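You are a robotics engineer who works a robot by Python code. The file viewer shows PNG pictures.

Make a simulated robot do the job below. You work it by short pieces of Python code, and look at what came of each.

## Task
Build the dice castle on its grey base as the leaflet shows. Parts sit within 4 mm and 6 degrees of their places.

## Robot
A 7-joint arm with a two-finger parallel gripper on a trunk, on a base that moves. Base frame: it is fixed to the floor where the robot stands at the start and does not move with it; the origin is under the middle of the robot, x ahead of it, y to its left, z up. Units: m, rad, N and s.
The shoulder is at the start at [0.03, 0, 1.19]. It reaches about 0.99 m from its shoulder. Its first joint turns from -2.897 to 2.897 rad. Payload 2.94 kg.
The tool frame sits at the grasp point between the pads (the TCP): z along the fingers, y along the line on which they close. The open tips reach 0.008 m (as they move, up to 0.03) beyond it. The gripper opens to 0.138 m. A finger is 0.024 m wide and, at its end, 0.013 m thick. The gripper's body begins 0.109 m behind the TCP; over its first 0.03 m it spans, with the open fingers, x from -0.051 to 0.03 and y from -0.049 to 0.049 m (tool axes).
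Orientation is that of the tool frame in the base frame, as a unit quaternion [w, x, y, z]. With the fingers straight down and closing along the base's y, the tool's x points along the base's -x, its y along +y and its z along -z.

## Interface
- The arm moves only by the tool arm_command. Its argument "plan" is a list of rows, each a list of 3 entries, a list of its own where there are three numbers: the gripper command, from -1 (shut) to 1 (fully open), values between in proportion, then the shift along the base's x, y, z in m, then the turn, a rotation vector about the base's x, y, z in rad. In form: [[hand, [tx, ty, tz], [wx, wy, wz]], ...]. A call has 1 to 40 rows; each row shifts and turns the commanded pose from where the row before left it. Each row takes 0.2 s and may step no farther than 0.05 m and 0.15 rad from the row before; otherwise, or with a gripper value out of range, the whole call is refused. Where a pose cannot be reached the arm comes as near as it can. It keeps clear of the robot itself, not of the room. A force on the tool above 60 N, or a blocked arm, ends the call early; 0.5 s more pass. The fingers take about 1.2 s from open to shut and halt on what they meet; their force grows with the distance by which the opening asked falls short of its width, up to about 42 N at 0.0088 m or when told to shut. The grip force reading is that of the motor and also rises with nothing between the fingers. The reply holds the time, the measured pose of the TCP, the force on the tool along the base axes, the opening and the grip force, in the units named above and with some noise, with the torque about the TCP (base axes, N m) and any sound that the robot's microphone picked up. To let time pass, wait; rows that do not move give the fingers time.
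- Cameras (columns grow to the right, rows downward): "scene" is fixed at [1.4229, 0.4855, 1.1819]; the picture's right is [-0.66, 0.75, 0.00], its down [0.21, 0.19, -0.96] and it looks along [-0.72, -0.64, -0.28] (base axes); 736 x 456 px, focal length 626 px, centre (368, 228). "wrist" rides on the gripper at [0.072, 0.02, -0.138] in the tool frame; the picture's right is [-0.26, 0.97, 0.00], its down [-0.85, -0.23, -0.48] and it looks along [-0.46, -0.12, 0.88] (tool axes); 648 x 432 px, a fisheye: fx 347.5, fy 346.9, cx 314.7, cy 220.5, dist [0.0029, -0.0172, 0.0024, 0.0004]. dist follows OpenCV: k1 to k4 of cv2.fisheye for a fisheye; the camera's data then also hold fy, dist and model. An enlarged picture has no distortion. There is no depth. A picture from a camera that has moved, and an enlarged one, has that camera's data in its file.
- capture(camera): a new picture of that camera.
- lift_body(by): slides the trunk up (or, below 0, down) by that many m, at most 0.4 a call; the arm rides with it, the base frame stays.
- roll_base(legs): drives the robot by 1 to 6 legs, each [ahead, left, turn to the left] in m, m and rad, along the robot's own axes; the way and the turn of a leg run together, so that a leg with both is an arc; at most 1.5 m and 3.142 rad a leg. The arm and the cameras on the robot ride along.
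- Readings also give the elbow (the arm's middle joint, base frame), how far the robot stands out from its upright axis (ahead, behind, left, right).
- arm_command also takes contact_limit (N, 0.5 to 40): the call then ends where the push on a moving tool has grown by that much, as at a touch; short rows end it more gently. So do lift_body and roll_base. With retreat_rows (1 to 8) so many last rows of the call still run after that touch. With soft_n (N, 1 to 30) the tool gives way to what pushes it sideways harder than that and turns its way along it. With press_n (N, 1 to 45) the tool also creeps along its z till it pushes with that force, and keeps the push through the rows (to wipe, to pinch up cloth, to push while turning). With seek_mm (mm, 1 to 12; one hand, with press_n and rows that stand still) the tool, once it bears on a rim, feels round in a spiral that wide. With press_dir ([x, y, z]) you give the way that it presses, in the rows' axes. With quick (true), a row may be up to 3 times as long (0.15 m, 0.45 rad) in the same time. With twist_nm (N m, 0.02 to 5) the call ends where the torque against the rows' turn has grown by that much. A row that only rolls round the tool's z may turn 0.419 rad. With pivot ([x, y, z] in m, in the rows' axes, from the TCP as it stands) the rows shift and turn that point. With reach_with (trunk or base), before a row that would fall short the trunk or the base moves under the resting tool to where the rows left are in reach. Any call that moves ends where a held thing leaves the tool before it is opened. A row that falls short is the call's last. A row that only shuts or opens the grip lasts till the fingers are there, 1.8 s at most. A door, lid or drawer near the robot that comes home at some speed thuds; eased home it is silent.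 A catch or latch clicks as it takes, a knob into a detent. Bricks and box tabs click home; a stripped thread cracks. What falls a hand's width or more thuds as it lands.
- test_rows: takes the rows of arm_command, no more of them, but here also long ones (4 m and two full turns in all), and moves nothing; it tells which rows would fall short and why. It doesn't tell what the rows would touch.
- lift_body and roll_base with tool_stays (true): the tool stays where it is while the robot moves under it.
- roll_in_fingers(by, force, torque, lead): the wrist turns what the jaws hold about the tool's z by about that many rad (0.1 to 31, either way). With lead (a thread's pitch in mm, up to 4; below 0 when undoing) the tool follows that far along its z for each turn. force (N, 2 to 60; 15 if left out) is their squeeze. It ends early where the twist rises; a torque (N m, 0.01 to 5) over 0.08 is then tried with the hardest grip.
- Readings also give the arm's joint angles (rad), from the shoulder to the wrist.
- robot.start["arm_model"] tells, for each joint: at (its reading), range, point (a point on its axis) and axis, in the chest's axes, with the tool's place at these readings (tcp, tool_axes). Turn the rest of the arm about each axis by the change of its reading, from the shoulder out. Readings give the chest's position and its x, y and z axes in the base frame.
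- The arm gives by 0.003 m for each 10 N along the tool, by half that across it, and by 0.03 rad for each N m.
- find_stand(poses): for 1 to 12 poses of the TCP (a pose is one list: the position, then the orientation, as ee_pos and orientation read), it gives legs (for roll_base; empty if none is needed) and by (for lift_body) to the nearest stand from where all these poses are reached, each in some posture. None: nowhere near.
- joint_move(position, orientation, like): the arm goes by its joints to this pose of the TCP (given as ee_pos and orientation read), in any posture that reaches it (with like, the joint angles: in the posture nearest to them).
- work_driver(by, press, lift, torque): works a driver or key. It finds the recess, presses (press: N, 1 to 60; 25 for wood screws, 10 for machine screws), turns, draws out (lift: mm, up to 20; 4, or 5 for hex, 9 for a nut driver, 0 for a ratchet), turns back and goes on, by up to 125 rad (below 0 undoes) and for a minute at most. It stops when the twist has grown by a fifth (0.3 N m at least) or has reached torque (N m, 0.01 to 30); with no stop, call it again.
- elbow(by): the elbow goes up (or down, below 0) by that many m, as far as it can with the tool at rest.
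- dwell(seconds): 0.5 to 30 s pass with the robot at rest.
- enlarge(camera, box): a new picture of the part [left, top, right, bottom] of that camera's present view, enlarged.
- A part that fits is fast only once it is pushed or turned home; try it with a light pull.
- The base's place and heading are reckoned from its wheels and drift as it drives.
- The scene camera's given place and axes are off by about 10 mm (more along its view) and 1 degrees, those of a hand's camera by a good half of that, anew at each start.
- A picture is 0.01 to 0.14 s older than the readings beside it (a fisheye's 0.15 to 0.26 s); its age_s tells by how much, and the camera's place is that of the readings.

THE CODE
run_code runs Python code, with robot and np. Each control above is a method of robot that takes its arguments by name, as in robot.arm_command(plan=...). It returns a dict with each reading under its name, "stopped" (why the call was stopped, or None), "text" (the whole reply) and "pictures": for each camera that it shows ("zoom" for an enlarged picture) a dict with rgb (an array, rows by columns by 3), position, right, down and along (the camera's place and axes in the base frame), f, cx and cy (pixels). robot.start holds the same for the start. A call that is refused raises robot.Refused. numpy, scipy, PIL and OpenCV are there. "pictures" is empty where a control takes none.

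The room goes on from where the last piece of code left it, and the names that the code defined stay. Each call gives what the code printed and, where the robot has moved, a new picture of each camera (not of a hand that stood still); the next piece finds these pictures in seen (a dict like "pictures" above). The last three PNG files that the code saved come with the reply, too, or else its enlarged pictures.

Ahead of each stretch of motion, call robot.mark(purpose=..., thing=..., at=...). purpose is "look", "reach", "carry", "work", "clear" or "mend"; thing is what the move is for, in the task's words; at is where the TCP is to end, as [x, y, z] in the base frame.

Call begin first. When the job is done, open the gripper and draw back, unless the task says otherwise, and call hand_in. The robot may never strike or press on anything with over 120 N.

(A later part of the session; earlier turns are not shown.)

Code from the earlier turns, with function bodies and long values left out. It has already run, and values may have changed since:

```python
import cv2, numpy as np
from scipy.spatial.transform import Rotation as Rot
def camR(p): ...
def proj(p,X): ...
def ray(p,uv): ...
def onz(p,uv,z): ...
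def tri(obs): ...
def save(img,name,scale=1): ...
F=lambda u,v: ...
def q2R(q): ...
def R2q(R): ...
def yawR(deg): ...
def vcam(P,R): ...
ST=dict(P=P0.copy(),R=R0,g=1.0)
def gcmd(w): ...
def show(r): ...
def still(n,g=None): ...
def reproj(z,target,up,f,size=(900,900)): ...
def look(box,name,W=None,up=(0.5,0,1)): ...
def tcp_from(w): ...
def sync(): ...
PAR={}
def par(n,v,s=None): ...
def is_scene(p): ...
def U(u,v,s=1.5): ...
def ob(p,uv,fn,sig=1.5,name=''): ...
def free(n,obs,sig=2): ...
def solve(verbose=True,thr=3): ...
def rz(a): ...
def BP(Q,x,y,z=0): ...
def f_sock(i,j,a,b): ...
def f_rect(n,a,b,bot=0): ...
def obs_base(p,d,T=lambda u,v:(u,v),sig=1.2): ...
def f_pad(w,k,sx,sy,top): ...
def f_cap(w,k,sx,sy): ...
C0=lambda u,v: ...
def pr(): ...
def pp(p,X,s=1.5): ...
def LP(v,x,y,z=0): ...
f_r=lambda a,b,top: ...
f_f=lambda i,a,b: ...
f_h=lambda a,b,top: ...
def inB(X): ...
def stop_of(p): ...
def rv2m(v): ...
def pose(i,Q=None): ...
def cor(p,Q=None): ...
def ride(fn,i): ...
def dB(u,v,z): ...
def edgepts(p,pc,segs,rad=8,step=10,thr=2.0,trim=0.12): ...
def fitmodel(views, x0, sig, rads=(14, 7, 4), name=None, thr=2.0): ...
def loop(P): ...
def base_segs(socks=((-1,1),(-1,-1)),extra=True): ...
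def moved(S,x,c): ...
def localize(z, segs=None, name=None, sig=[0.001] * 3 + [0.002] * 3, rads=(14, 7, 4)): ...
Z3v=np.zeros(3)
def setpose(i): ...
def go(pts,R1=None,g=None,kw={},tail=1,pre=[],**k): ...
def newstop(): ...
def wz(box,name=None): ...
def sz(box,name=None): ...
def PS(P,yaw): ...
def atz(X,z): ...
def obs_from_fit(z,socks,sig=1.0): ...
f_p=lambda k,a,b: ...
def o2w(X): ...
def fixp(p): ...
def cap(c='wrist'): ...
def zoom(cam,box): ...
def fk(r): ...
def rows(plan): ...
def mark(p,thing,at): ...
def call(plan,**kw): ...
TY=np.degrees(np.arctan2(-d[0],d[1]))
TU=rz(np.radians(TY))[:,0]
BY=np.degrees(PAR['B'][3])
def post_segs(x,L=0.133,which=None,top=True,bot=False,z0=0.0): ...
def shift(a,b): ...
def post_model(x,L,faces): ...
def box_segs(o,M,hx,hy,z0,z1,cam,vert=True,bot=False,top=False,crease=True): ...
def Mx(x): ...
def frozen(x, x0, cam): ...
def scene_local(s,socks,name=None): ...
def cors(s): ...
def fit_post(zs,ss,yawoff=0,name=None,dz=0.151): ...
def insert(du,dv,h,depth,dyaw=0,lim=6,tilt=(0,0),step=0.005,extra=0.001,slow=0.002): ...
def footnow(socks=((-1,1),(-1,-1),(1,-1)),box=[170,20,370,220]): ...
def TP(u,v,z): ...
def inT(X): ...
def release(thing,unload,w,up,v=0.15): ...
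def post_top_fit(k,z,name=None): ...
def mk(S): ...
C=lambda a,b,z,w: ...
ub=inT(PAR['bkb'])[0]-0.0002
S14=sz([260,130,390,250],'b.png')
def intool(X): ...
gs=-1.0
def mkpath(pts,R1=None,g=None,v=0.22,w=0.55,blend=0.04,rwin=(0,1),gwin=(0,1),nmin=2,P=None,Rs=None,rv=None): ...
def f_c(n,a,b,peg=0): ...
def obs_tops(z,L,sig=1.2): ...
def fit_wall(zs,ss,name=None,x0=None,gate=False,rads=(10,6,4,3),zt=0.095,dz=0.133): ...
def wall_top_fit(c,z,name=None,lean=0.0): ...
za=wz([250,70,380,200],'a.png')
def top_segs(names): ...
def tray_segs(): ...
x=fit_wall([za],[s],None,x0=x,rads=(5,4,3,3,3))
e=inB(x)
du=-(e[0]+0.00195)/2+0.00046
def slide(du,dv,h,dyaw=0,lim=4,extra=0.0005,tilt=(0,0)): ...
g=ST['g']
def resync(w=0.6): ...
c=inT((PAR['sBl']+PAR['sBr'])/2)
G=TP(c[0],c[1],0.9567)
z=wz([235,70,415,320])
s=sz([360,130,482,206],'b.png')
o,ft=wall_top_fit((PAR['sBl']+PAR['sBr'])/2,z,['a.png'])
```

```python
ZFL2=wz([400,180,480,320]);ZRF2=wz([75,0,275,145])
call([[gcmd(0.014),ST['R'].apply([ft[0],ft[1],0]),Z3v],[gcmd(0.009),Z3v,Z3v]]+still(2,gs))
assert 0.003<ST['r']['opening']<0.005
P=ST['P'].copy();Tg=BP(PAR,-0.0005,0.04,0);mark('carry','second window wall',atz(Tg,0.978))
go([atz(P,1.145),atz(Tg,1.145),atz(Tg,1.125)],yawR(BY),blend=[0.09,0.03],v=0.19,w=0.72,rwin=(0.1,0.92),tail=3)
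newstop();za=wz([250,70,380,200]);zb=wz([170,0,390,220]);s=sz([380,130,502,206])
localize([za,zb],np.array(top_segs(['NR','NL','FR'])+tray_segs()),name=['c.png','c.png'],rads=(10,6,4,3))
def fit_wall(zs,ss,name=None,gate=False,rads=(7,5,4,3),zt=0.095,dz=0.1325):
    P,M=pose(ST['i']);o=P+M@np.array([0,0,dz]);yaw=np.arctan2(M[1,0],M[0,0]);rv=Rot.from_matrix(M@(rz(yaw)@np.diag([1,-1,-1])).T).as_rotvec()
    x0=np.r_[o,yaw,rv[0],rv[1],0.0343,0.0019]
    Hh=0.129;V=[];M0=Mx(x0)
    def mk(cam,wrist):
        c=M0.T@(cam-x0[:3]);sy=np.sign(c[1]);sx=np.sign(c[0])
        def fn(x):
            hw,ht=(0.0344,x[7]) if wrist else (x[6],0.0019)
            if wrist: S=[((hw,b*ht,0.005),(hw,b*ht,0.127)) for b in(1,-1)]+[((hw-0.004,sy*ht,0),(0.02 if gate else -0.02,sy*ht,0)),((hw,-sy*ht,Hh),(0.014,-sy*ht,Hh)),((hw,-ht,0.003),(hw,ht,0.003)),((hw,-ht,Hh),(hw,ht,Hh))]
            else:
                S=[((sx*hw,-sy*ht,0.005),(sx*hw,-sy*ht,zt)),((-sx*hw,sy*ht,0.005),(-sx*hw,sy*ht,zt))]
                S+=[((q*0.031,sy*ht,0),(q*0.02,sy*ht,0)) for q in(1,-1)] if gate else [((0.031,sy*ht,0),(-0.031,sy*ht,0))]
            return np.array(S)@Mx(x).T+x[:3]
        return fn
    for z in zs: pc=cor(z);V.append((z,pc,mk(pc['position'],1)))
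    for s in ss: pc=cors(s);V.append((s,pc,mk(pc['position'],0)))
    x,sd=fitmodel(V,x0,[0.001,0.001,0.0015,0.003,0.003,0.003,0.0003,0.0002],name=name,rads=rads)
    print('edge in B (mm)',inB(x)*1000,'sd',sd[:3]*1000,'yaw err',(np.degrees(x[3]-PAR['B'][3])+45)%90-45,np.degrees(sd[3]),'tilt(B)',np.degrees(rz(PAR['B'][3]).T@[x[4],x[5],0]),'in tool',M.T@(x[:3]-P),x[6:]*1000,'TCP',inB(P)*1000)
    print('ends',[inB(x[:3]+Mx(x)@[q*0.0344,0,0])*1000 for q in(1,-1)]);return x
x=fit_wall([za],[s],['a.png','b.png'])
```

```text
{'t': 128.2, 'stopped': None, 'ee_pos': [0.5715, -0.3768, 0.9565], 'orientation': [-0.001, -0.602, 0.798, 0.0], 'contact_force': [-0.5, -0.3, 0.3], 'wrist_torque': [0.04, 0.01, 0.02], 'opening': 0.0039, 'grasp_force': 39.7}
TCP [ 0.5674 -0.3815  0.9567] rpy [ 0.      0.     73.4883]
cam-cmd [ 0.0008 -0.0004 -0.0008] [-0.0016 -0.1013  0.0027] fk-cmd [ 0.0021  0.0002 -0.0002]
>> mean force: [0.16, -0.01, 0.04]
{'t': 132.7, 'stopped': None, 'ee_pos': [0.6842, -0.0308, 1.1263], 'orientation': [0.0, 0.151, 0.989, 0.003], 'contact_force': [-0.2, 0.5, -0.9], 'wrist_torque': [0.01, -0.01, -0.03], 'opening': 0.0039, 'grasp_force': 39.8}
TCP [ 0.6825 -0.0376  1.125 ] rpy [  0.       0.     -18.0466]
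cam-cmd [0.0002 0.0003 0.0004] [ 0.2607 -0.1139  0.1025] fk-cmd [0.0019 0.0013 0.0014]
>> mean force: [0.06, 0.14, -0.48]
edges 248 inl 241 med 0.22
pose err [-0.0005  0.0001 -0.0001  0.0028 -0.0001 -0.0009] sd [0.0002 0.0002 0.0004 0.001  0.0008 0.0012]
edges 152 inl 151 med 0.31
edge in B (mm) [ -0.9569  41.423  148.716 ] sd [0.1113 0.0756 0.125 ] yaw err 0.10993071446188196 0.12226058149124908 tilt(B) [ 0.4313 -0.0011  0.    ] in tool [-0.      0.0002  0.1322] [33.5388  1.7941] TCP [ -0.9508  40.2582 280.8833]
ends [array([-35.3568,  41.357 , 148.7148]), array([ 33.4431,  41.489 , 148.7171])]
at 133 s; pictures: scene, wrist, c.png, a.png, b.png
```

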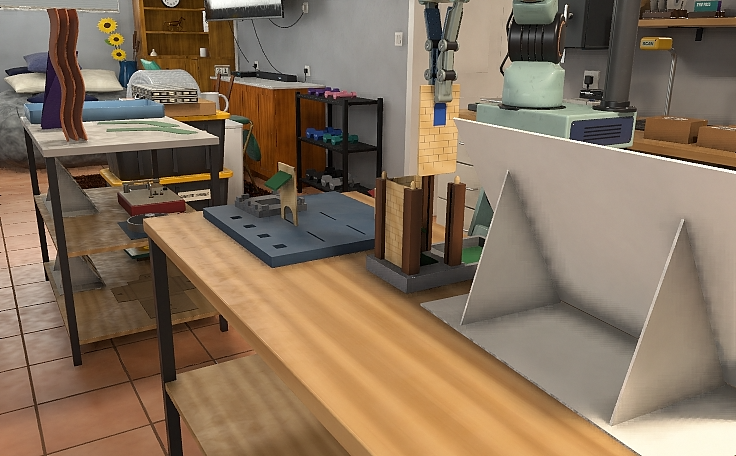

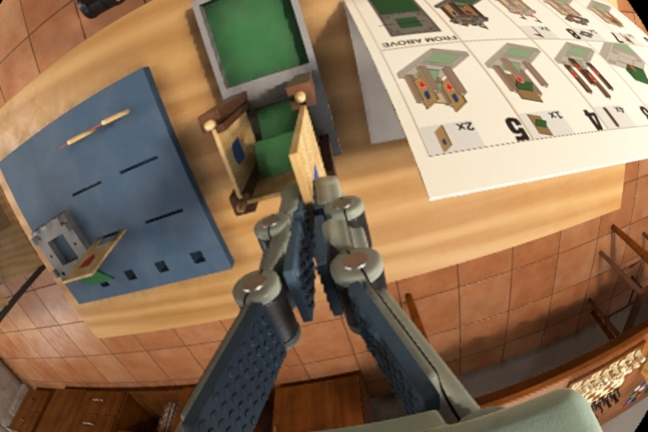

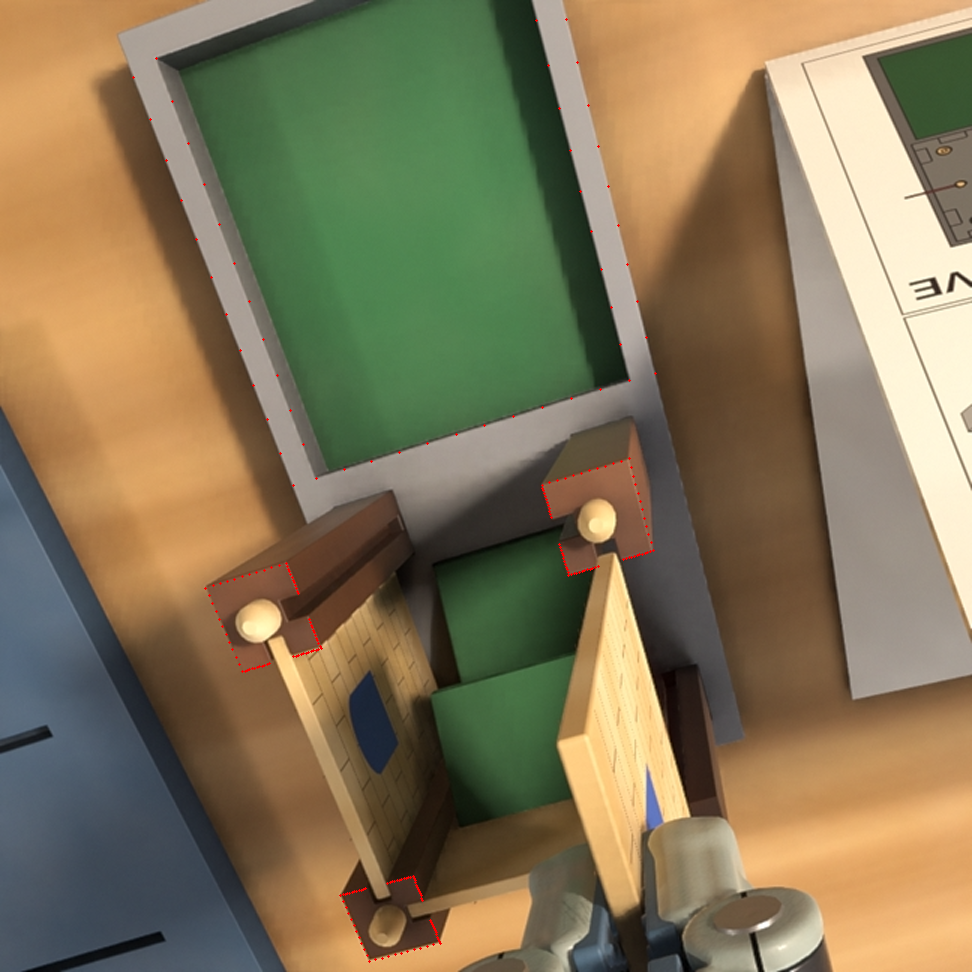

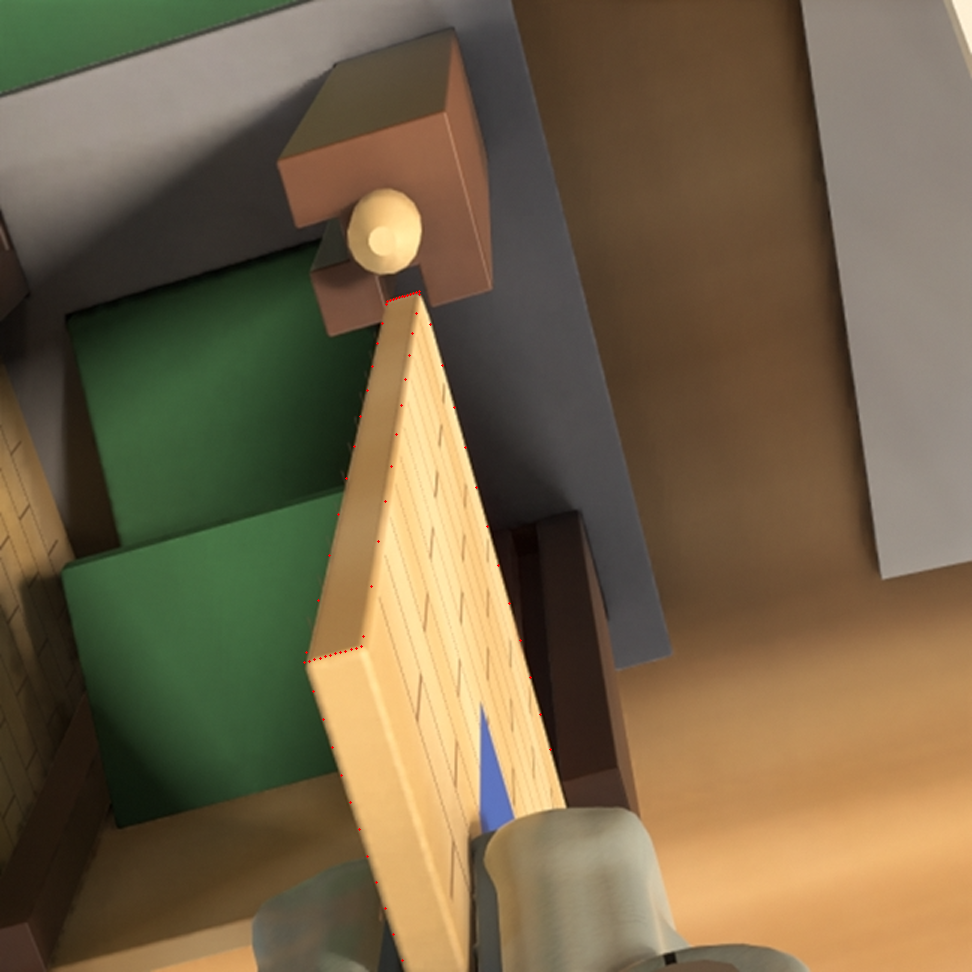

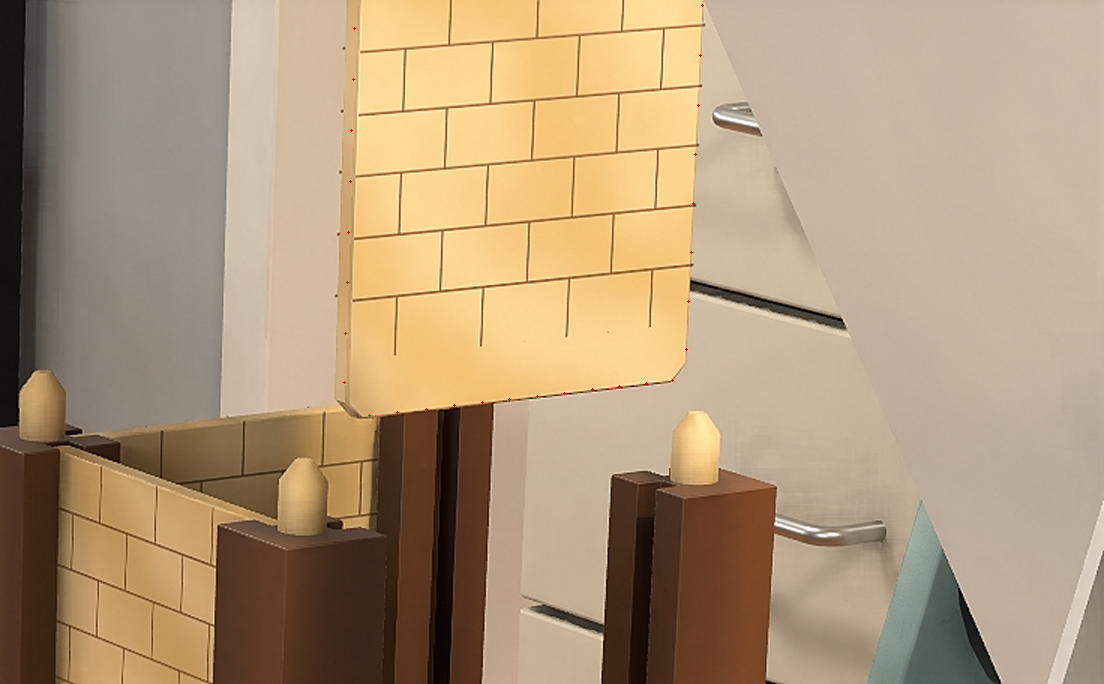

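```python
g=ST['g'];call([[g,dB(0.0005,-0.0006,-0.003),dB(np.radians(-0.35),0,np.radians(-0.15))]]+[[g,dB(0,0,-0.004),Z3v]]*3+still(3),contact_limit=3)
newstop();za=wz([250,70,380,200]);zb=wz([170,0,390,220]);s=sz([380,130,502,206])
localize([za,zb],np.array(top_segs(['NR','NL','FR'])+tray_segs()),rads=(10,6,4,3))
x=fit_wall([za],[s],['a.png','b.png'],rads=(4,3,3))
```

```text
{'t': 134.3, 'stopped': None, 'ee_pos': [0.6832, -0.0324, 1.1106], 'orientation': [0.001, 0.151, 0.989, -0.003], 'contact_force': [-0.2, 0.0, -0.4], 'wrist_torque': [0.02, -0.02, -0.01], 'opening': 0.0039, 'grasp_force': 40.1}
TCP [ 0.6828 -0.0383  1.11  ] rpy [ -0.35    -0.0004 -18.1966]
cam-cmd [-0.0003  0.0007  0.0006] [-0.0429 -0.1672  0.2827] fk-cmd [0.0012 0.0005 0.0002]
>> mean force: [0.16, 0.06, 0.11]
edges 242 inl 232 med 0.28
pose err [-0.0005 -0.0005 -0.0011  0.0016  0.0014 -0.0005] sd [0.0002 0.0002 0.0004 0.001  0.0008 0.0012]
edges 175 inl 163 med 0.5
edge in B (mm) [ -0.0561  38.8085 132.9255] sd [0.1189 0.0767 0.1345] yaw err 0.20088628659084407 0.1278073422491241 tilt(B) [-0.3236 -0.304   0.    ] in tool [-0.0006  0.0001  0.1323] [34.4424  1.832 ] TCP [ -0.83    39.3899 265.1736]
ends [array([-34.4555,  38.6874, 132.7436]), array([ 34.3432,  38.9296, 133.1073])]
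at 134 s; pictures: scene, wrist, a.png, b.png
```

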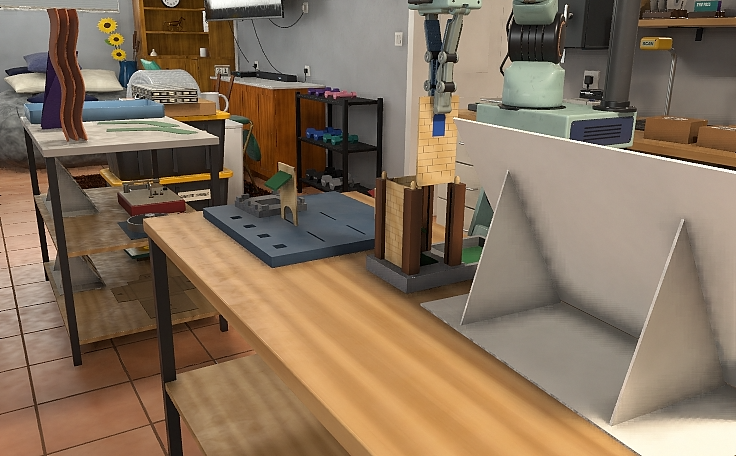

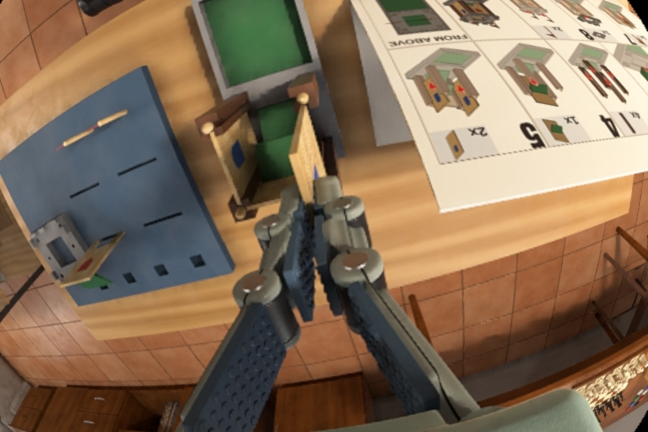

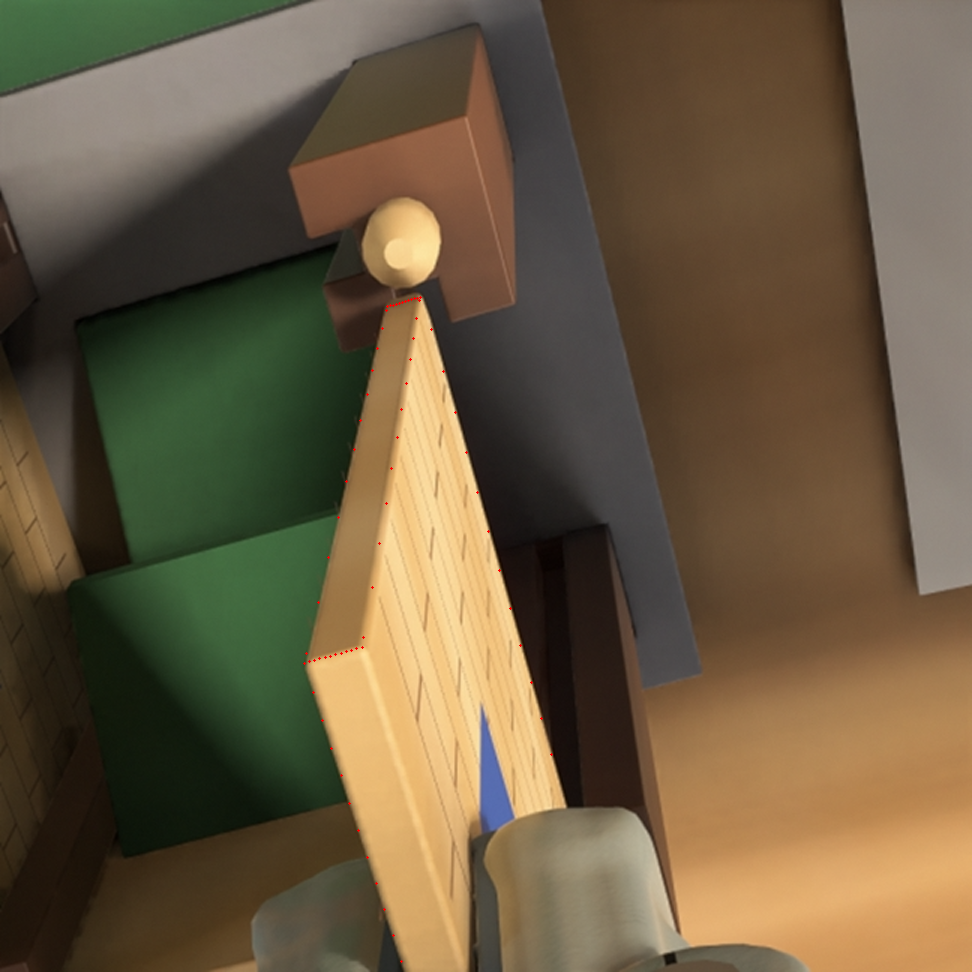

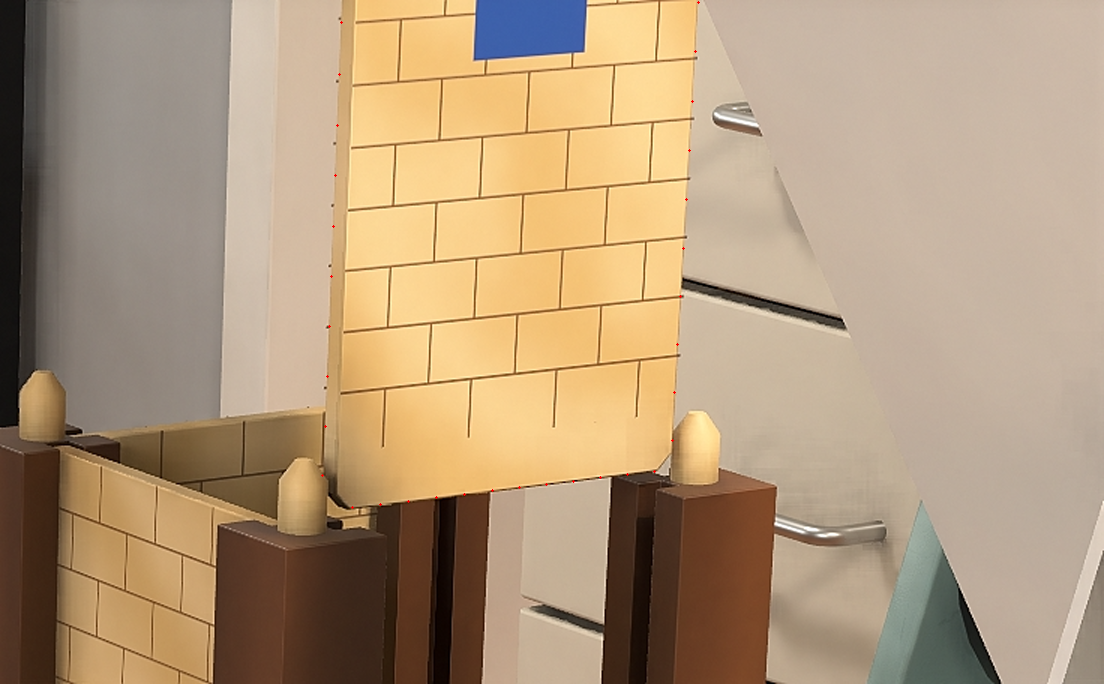

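```python
g=ST['g'];call([[g,dB(0.0002,0.0011,-0.001),Z3v]]+still(3),contact_limit=3)
newstop();za=wz([250,70,380,200]);zb=wz([170,0,390,220]);s=sz([380,130,502,206])
localize([za,zb],np.array(top_segs(['NR','NL','FR'])+tray_segs()),rads=(10,6,4,3))
x=fit_wall([za],[s],['a.png','b.png'],rads=(4,3,3))
```

```text
{'t': 135.3, 'stopped': None, 'ee_pos': [0.6832, -0.0305, 1.1097], 'orientation': [0.001, 0.151, 0.989, -0.003], 'contact_force': [0.5, -0.2, -0.7], 'wrist_torque': [0.02, -0.01, 0.04], 'opening': 0.0039, 'grasp_force': 39.5}
TCP [ 0.6833 -0.0373  1.109 ] rpy [ -0.35    -0.0004 -18.1966]
cam-cmd [ 0.0001 -0.0009 -0.0001] [-0.0079 -0.1594  0.2487] fk-cmd [0.0017 0.0009 0.0005]
>> mean force: [0.51, -0.27, -0.27]
edges 244 inl 234 med 0.24
pose err [-0.0005  0.0009 -0.0005  0.0011  0.0014  0.0001] sd [0.0002 0.0002 0.0004 0.001  0.0008 0.0013]
edges 175 inl 165 med 0.51
edge in B (mm) [  0.4671  39.7771 131.8823] sd [0.1231 0.077  0.1339] yaw err 0.2129429533607663 0.12930977681871847 tilt(B) [-0.3002 -0.2647  0.    ] in tool [-0.0005  0.0001  0.1322] [34.4624  1.8119] TCP [ -0.2111  40.3094 264.0355]
ends [array([-33.9323,  39.6488, 131.724 ]), array([ 34.8664,  39.9053, 132.0405])]
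at 135 s; pictures: scene, wrist, a.png, b.png
```

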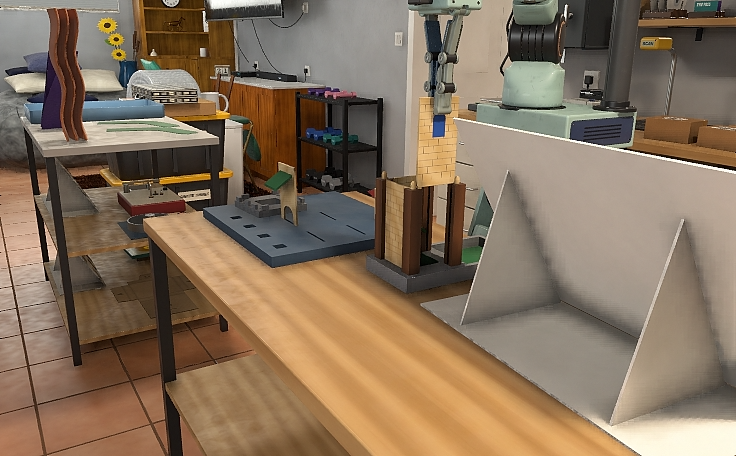

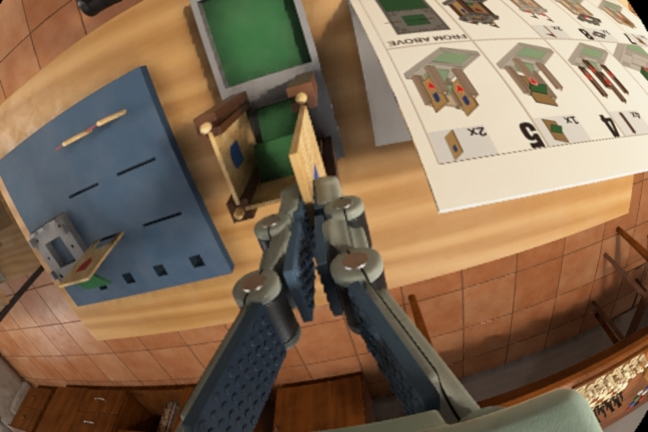

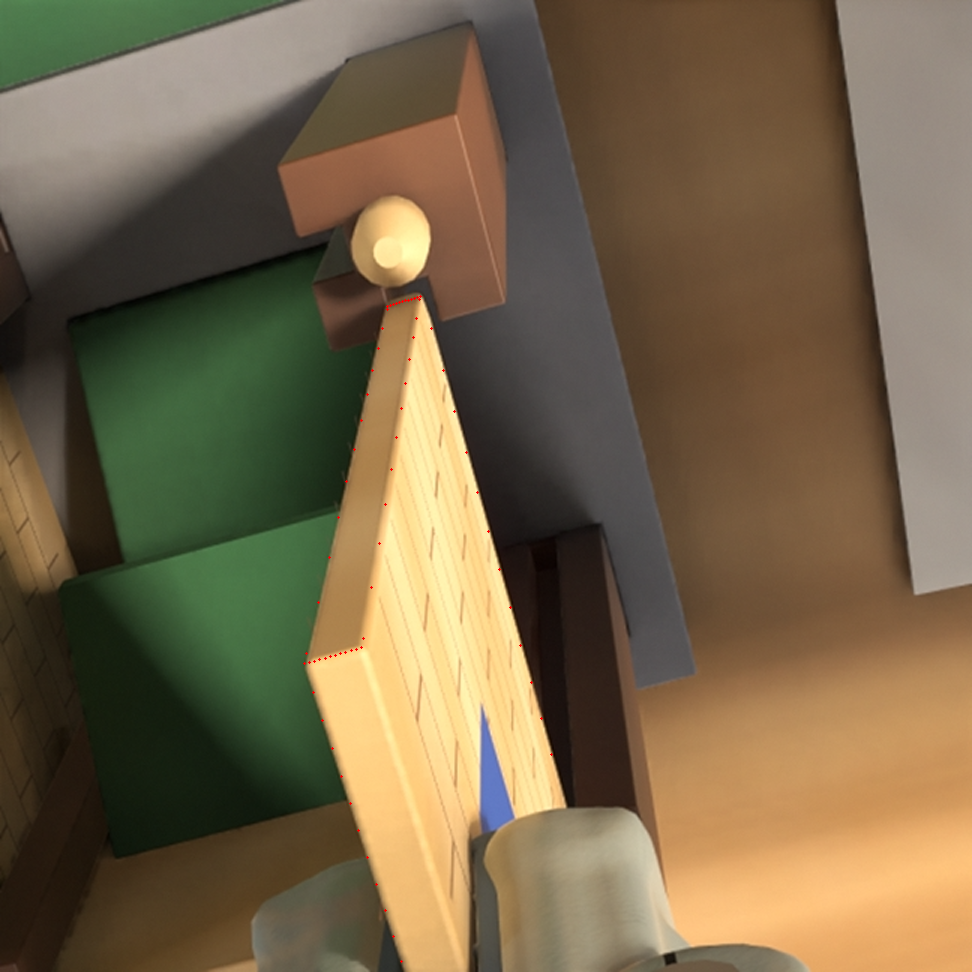

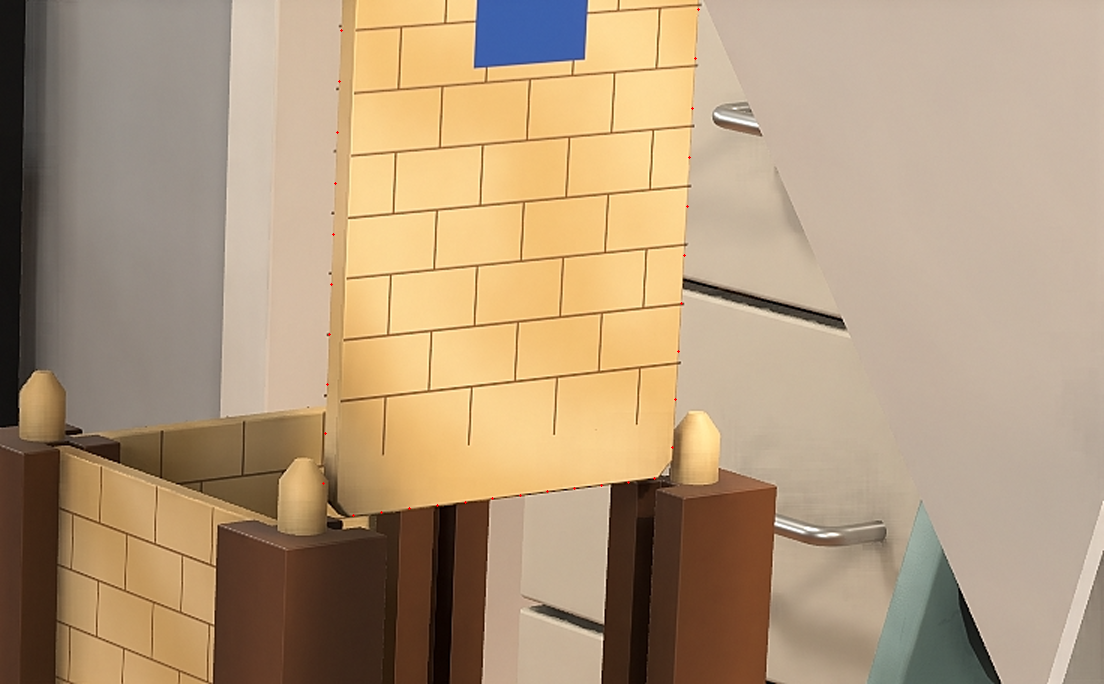

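```python
def slide2(du,dv,h,tot=(0,0),tilt=(0,0),lim=4,extra=0.001,dyaw=0):
    g=ST['g'];pl=[[g,dB(du,dv,-0.001),dB(0,0,np.radians(dyaw))]]+[[g,dB(0,0,-0.0025),Z3v]]*3
    rem=h-0.0085+extra-0.004;n=int(np.ceil(rem/0.005));pl+=[[g,dB(tot[0]/n,tot[1]/n,-rem/n),dB(np.radians(tilt[0])/n,np.radians(tilt[1])/n,0)]]*n+[[g,dB(0,0,-0.002),Z3v]]*2+still(3)
    return call(pl,contact_limit=lim)
slide2(-0.0002,0.00015,inB(x)[2],tot=(0.0002,-0.0003),tilt=(0.15,0))
newstop();z=wz([100,10,380,290]);localize(z,np.array(top_segs(['NR','NL'])+tray_segs()),name=['a.png'],rads=(10,6,4,3));print(inB(pose(ST['i'])[0]));s=sz([350,150,490,300],'b.png')
```

```text
{'t': 142.3, 'stopped': None, 'ee_pos': [0.6838, -0.0317, 0.9784], 'orientation': [0.0, 0.151, 0.989, -0.003], 'contact_force': [-1.5, -0.4, 3.1], 'wrist_torque': [0.0, 0.09, -0.01], 'opening': 0.0039, 'grasp_force': 39.6}
TCP [ 0.6833 -0.0375  0.9761] rpy [ -0.2     -0.0001 -18.1966]
cam-cmd [0.0001 0.0011 0.0029] [-0.1781  0.0462  0.3251] fk-cmd [0.0026 0.0016 0.0017]
>> mean force: [-0.62, 0.08, 2.92]
edges 177 inl 170 med 0.38
pose err [ 0.0001 -0.0007 -0.0014  0.0033 -0.0009 -0.0006] sd [0.0001 0.0002 0.0003 0.0012 0.0011 0.0014]
[0.0002 0.0408 0.1333]
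at 142 s; pictures: scene, wrist, a.png, b.png
```

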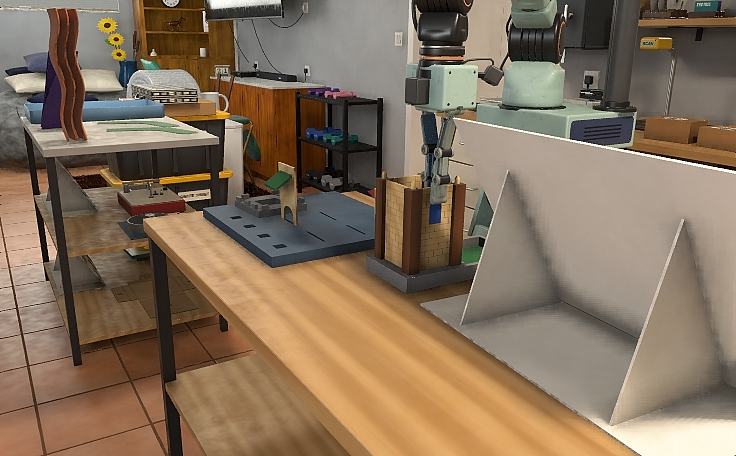

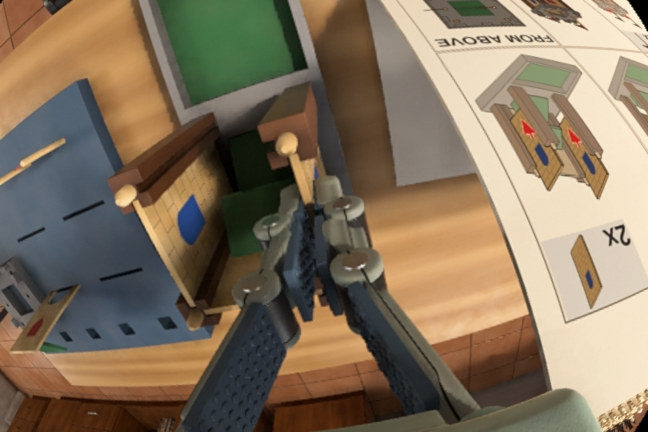

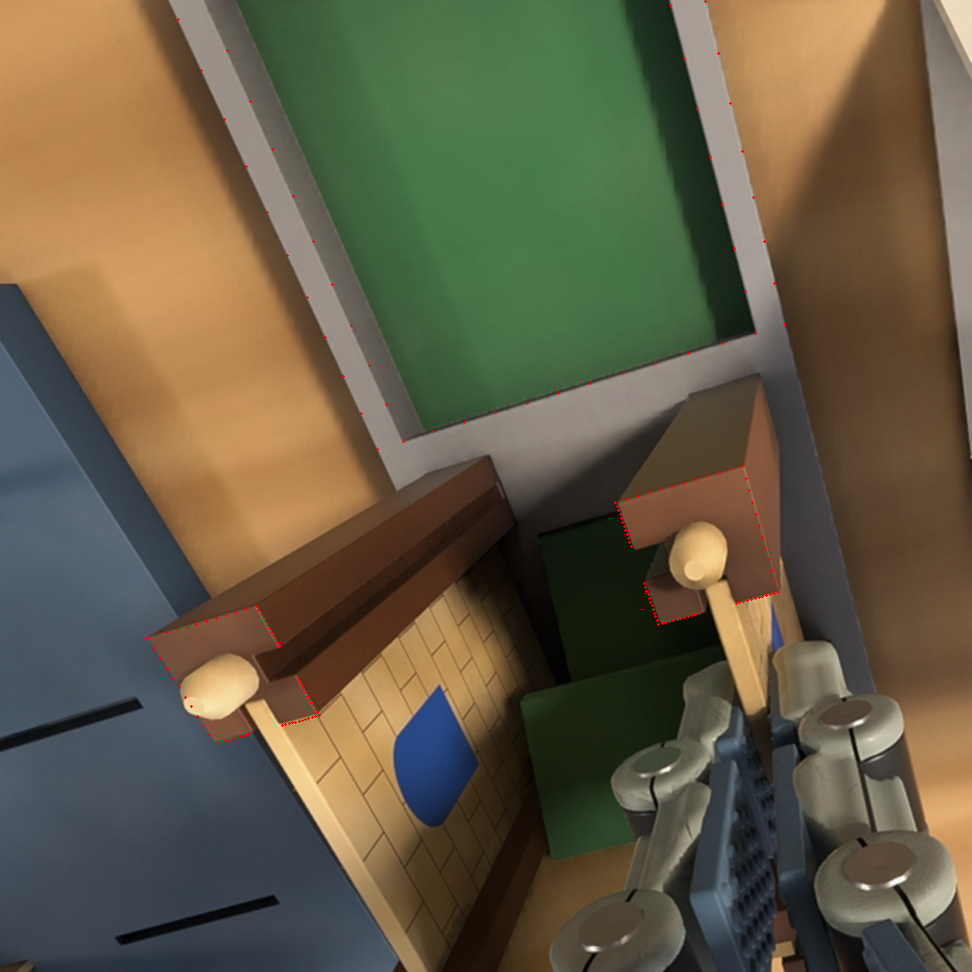

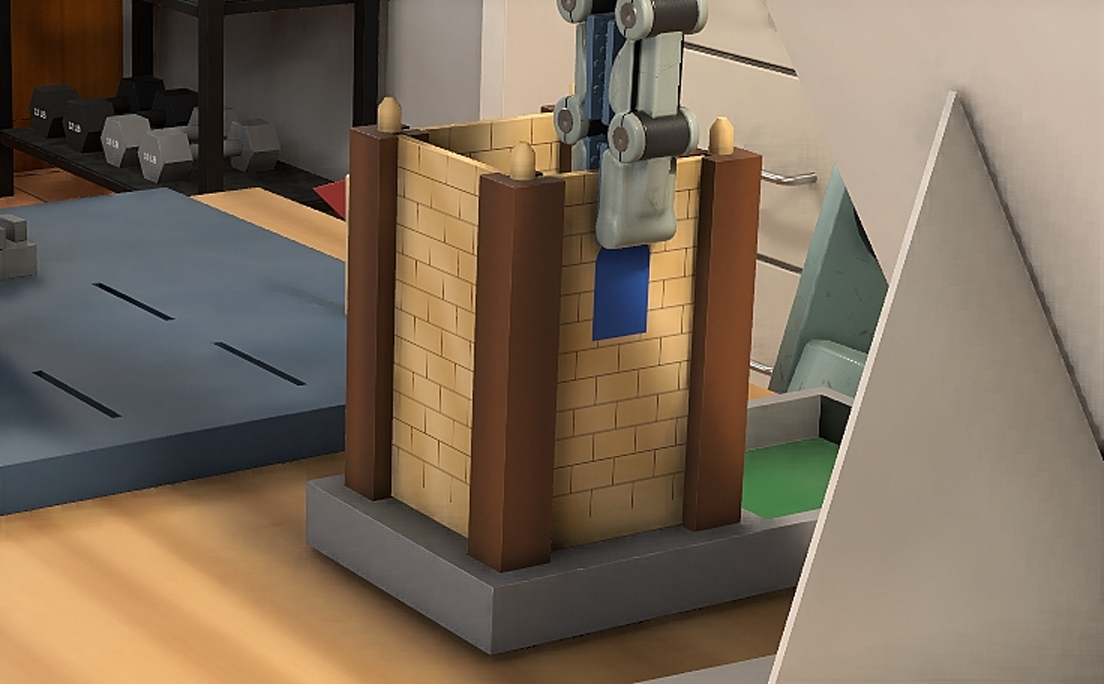

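```python
def onplane(p,uv,n,d):
    pc=cor(p);r=ray(pc,uv);return pc['position']+r*(d-pc['position']@n)/(r@n)
print('baffle top',inT(onplane(S14,U(296,230),TU,0.7422)),inT(onplane(S14,U(363,258),TU,0.7422)),'wall top',inT(onplane(S14,U(286,184),TU,0.7425)))
release('second window wall',0.0012,0.024,0.05)
newstop();resync(1.0)
c=inT((PAR['gtl']+PAR['gtr'])/2)
G=TP(ub-0.0003,c[1]-0.0005,0.9698);mark('reach','gate wall',G);print(G)
go([atz(ST['P'],1.036),atz(G,1.03),G],yawR(TY+90),gcmd(0.024),blend=0.03,v=0.2,w=0.72,rwin=(0.03,0.85),gwin=(0.1,0.6),tail=3)
newstop();z=wz([235,70,415,320]);s=sz([230,130,352,206],'b.png')
o,ft=wall_top_fit((PAR['gtl']+PAR['gtr'])/2,z,['a.png'],lean=1.7)
```

```text
baffle top [ 0.7422 -0.2313  0.9372] [ 0.7422 -0.1783  0.9372] wall top [ 0.7425 -0.2378  0.9521]
{'t': 144.4, 'stopped': None, 'ee_pos': [0.6846, -0.0314, 1.0268], 'orientation': [0.0, 0.151, 0.989, -0.003], 'contact_force': [0.7, 0.3, -1.2], 'wrist_torque': [-0.01, -0.02, 0.0], 'opening': 0.024, 'grasp_force': 0.0}
TCP [ 0.6833 -0.0375  1.0273] rpy [ -0.2     -0.0001 -18.1966]
cam-cmd [-0.0003  0.0005 -0.0002] [-0.2012  0.076   0.396 ] fk-cmd [ 0.0024  0.002  -0.0001]
[ 0.6484 -0.4055  0.9698]
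{'t': 148.8, 'stopped': None, 'ee_pos': [0.6532, -0.4007, 0.9712], 'orientation': [0.0, -0.6, 0.8, 0.001], 'contact_force': [0.8, 0.7, 0.3], 'wrist_torque': [-0.02, 0.03, 0.01], 'opening': 0.024, 'grasp_force': 0.1}
TCP [ 0.6484 -0.4055  0.9698] rpy [ 0.      0.     73.4883]
cam-cmd [ 0.0003  0.0005 -0.0014] [ 0.1133  0.2435 -0.2866] fk-cmd [ 0.0027  0.0005 -0.0001]
>> mean force: [-0.05, -0.21, -0.12]
edges 107 inl 106 med 0.18
wall top in tool mm [ 0.2972 -3.5571 16.8364] yaw -16.561909590596343 foot [  0.4582  -0.4366 138.7963]
at 149 s; pictures: scene, wrist, b.png, a.png
```

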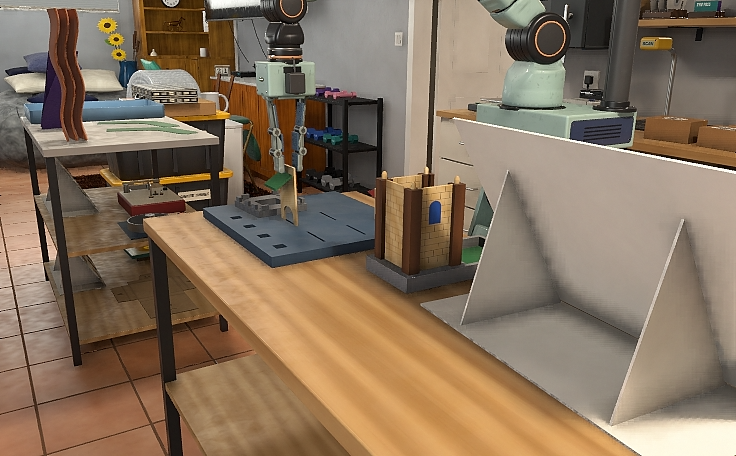

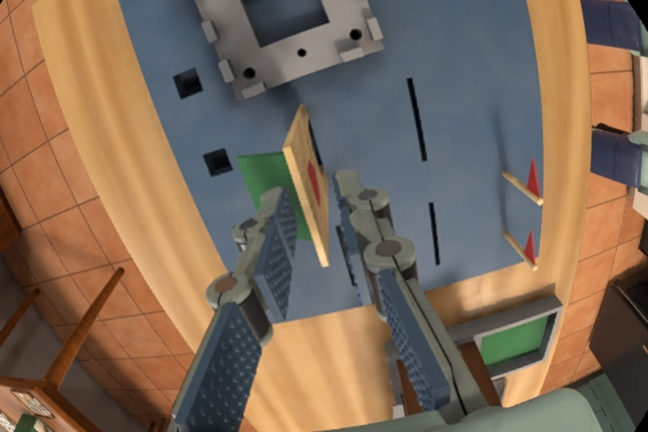

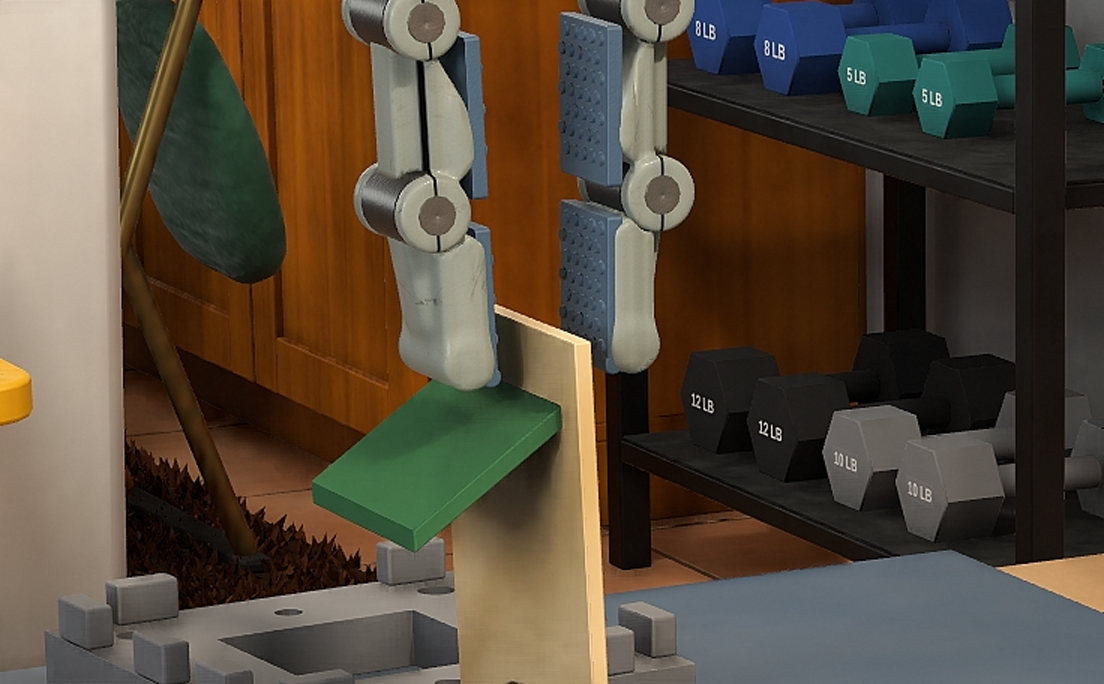

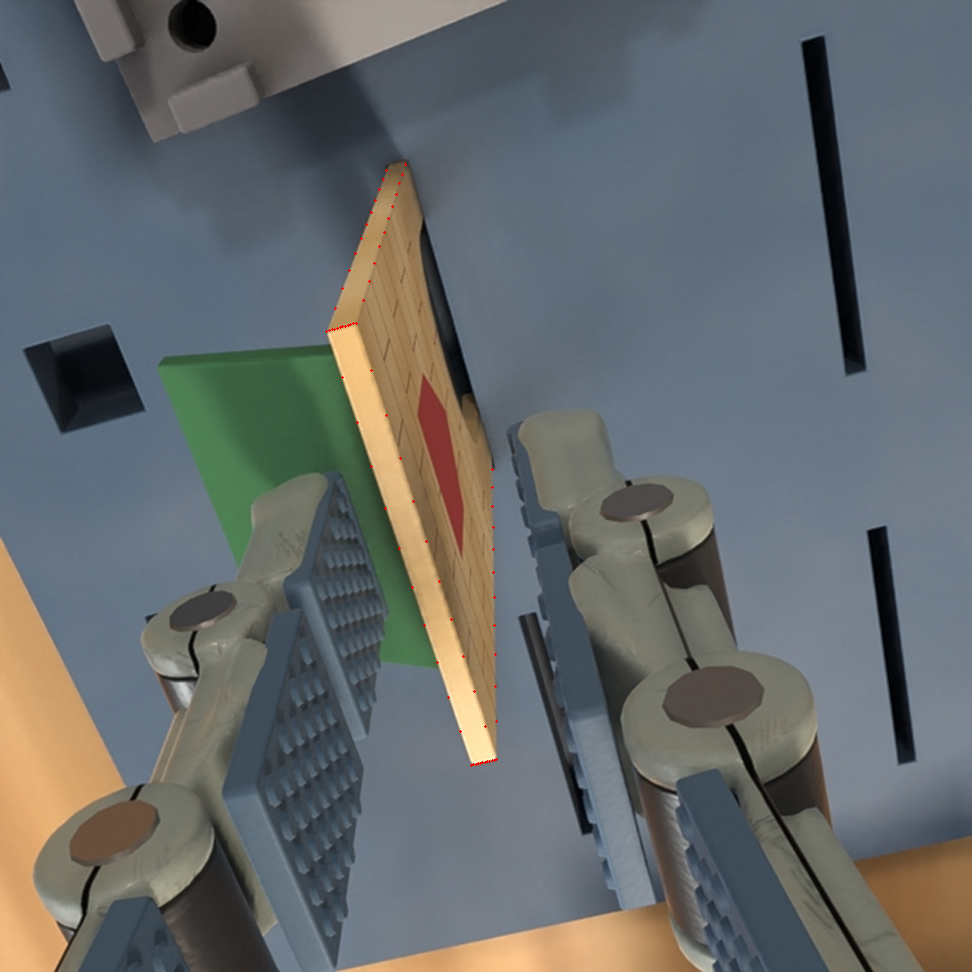

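```python
call([[gcmd(0.014),ST['R'].apply([ft[0],ft[1],0.0012]),Z3v],[gcmd(0.009),Z3v,Z3v]]+still(2,gs))
assert 0.003<ST['r']['opening']<0.005
P=ST['P'].copy();Tg=BP(PAR,-0.04,0,0);mark('carry','gate wall',atz(Tg,0.990))
go([atz(P,1.157),atz(Tg,1.157),atz(Tg,1.136)],yawR(BY+90),blend=[0.08,0.03],v=0.19,w=0.72,rwin=(0.1,0.8),tail=3)
newstop();za=wz([250,70,380,200]);zb=wz([190,15,410,235]);s=sz([380,130,502,206])
localize([za,zb],np.array(top_segs(['NR','FL','FR'])+tray_segs()),name=['c.png','c.png'],rads=(10,6,4,3))
x=fit_wall([za],[s],['a.png','b.png'],gate=True,dz=0.1445,rads=(5,4,3),zt=0.05)
```

```text
{'t': 150.1, 'stopped': None, 'ee_pos': [0.6531, -0.4009, 0.9677], 'orientation': [0.0, -0.6, 0.8, 0.001], 'contact_force': [-0.4, 0.2, -0.7], 'wrist_torque': [0.03, 0.01, -0.02], 'opening': 0.0039, 'grasp_force': 39.5}
TCP [ 0.6487 -0.406   0.9686] rpy [ 0.      0.     73.4883]
cam-cmd [-0.0003  0.0008  0.0001] [ 0.1286  0.1933 -0.2047] fk-cmd [ 0.002   0.0009 -0.0003]
>> mean force: [-0.14, -0.22, 0.08]
{'t': 154.4, 'stopped': None, 'ee_pos': [0.6338, -0.0571, 1.1362], 'orientation': [-0.001, -0.592, 0.806, 0.0], 'contact_force': [0.5, 0.4, -0.7], 'wrist_torque': [0.0, -0.01, -0.02], 'opening': 0.0039, 'grasp_force': 39.8}
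TCP [ 0.6326 -0.0634  1.136 ] rpy [ 0.      0.     71.9534]
cam-cmd [ 0.0011  0.0009 -0.0013] [0.0641 0.2188 0.1697] fk-cmd [ 0.0019  0.001  -0.    ]
>> mean force: [0.2, -0.16, -0.41]
edges 285 inl 264 med 0.32
pose err [-0.0003 -0.0003 -0.0003  0.0009  0.0027 -0.0009] sd [0.0002 0.0002 0.0004 0.0009 0.0009 0.0011]
edges 109 inl 104 med 0.16
edge in B (mm) [-40.1601   0.1082 145.7589] sd [0.1445 0.123  0.2412] yaw err 0.03163926687250296 0.1274426058160689 tilt(B) [-0.1827  0.2084  0.    ] in tool [ 0.0007 -0.0002  0.1442] [34.2828  1.9204] TCP [-39.3808   0.8308 290.0051]
ends [array([-40.1409, -34.2916, 145.8685]), array([-40.1793,  34.508 , 145.6493])]
at 154 s; pictures: scene, wrist, c.png, a.png, b.png
```

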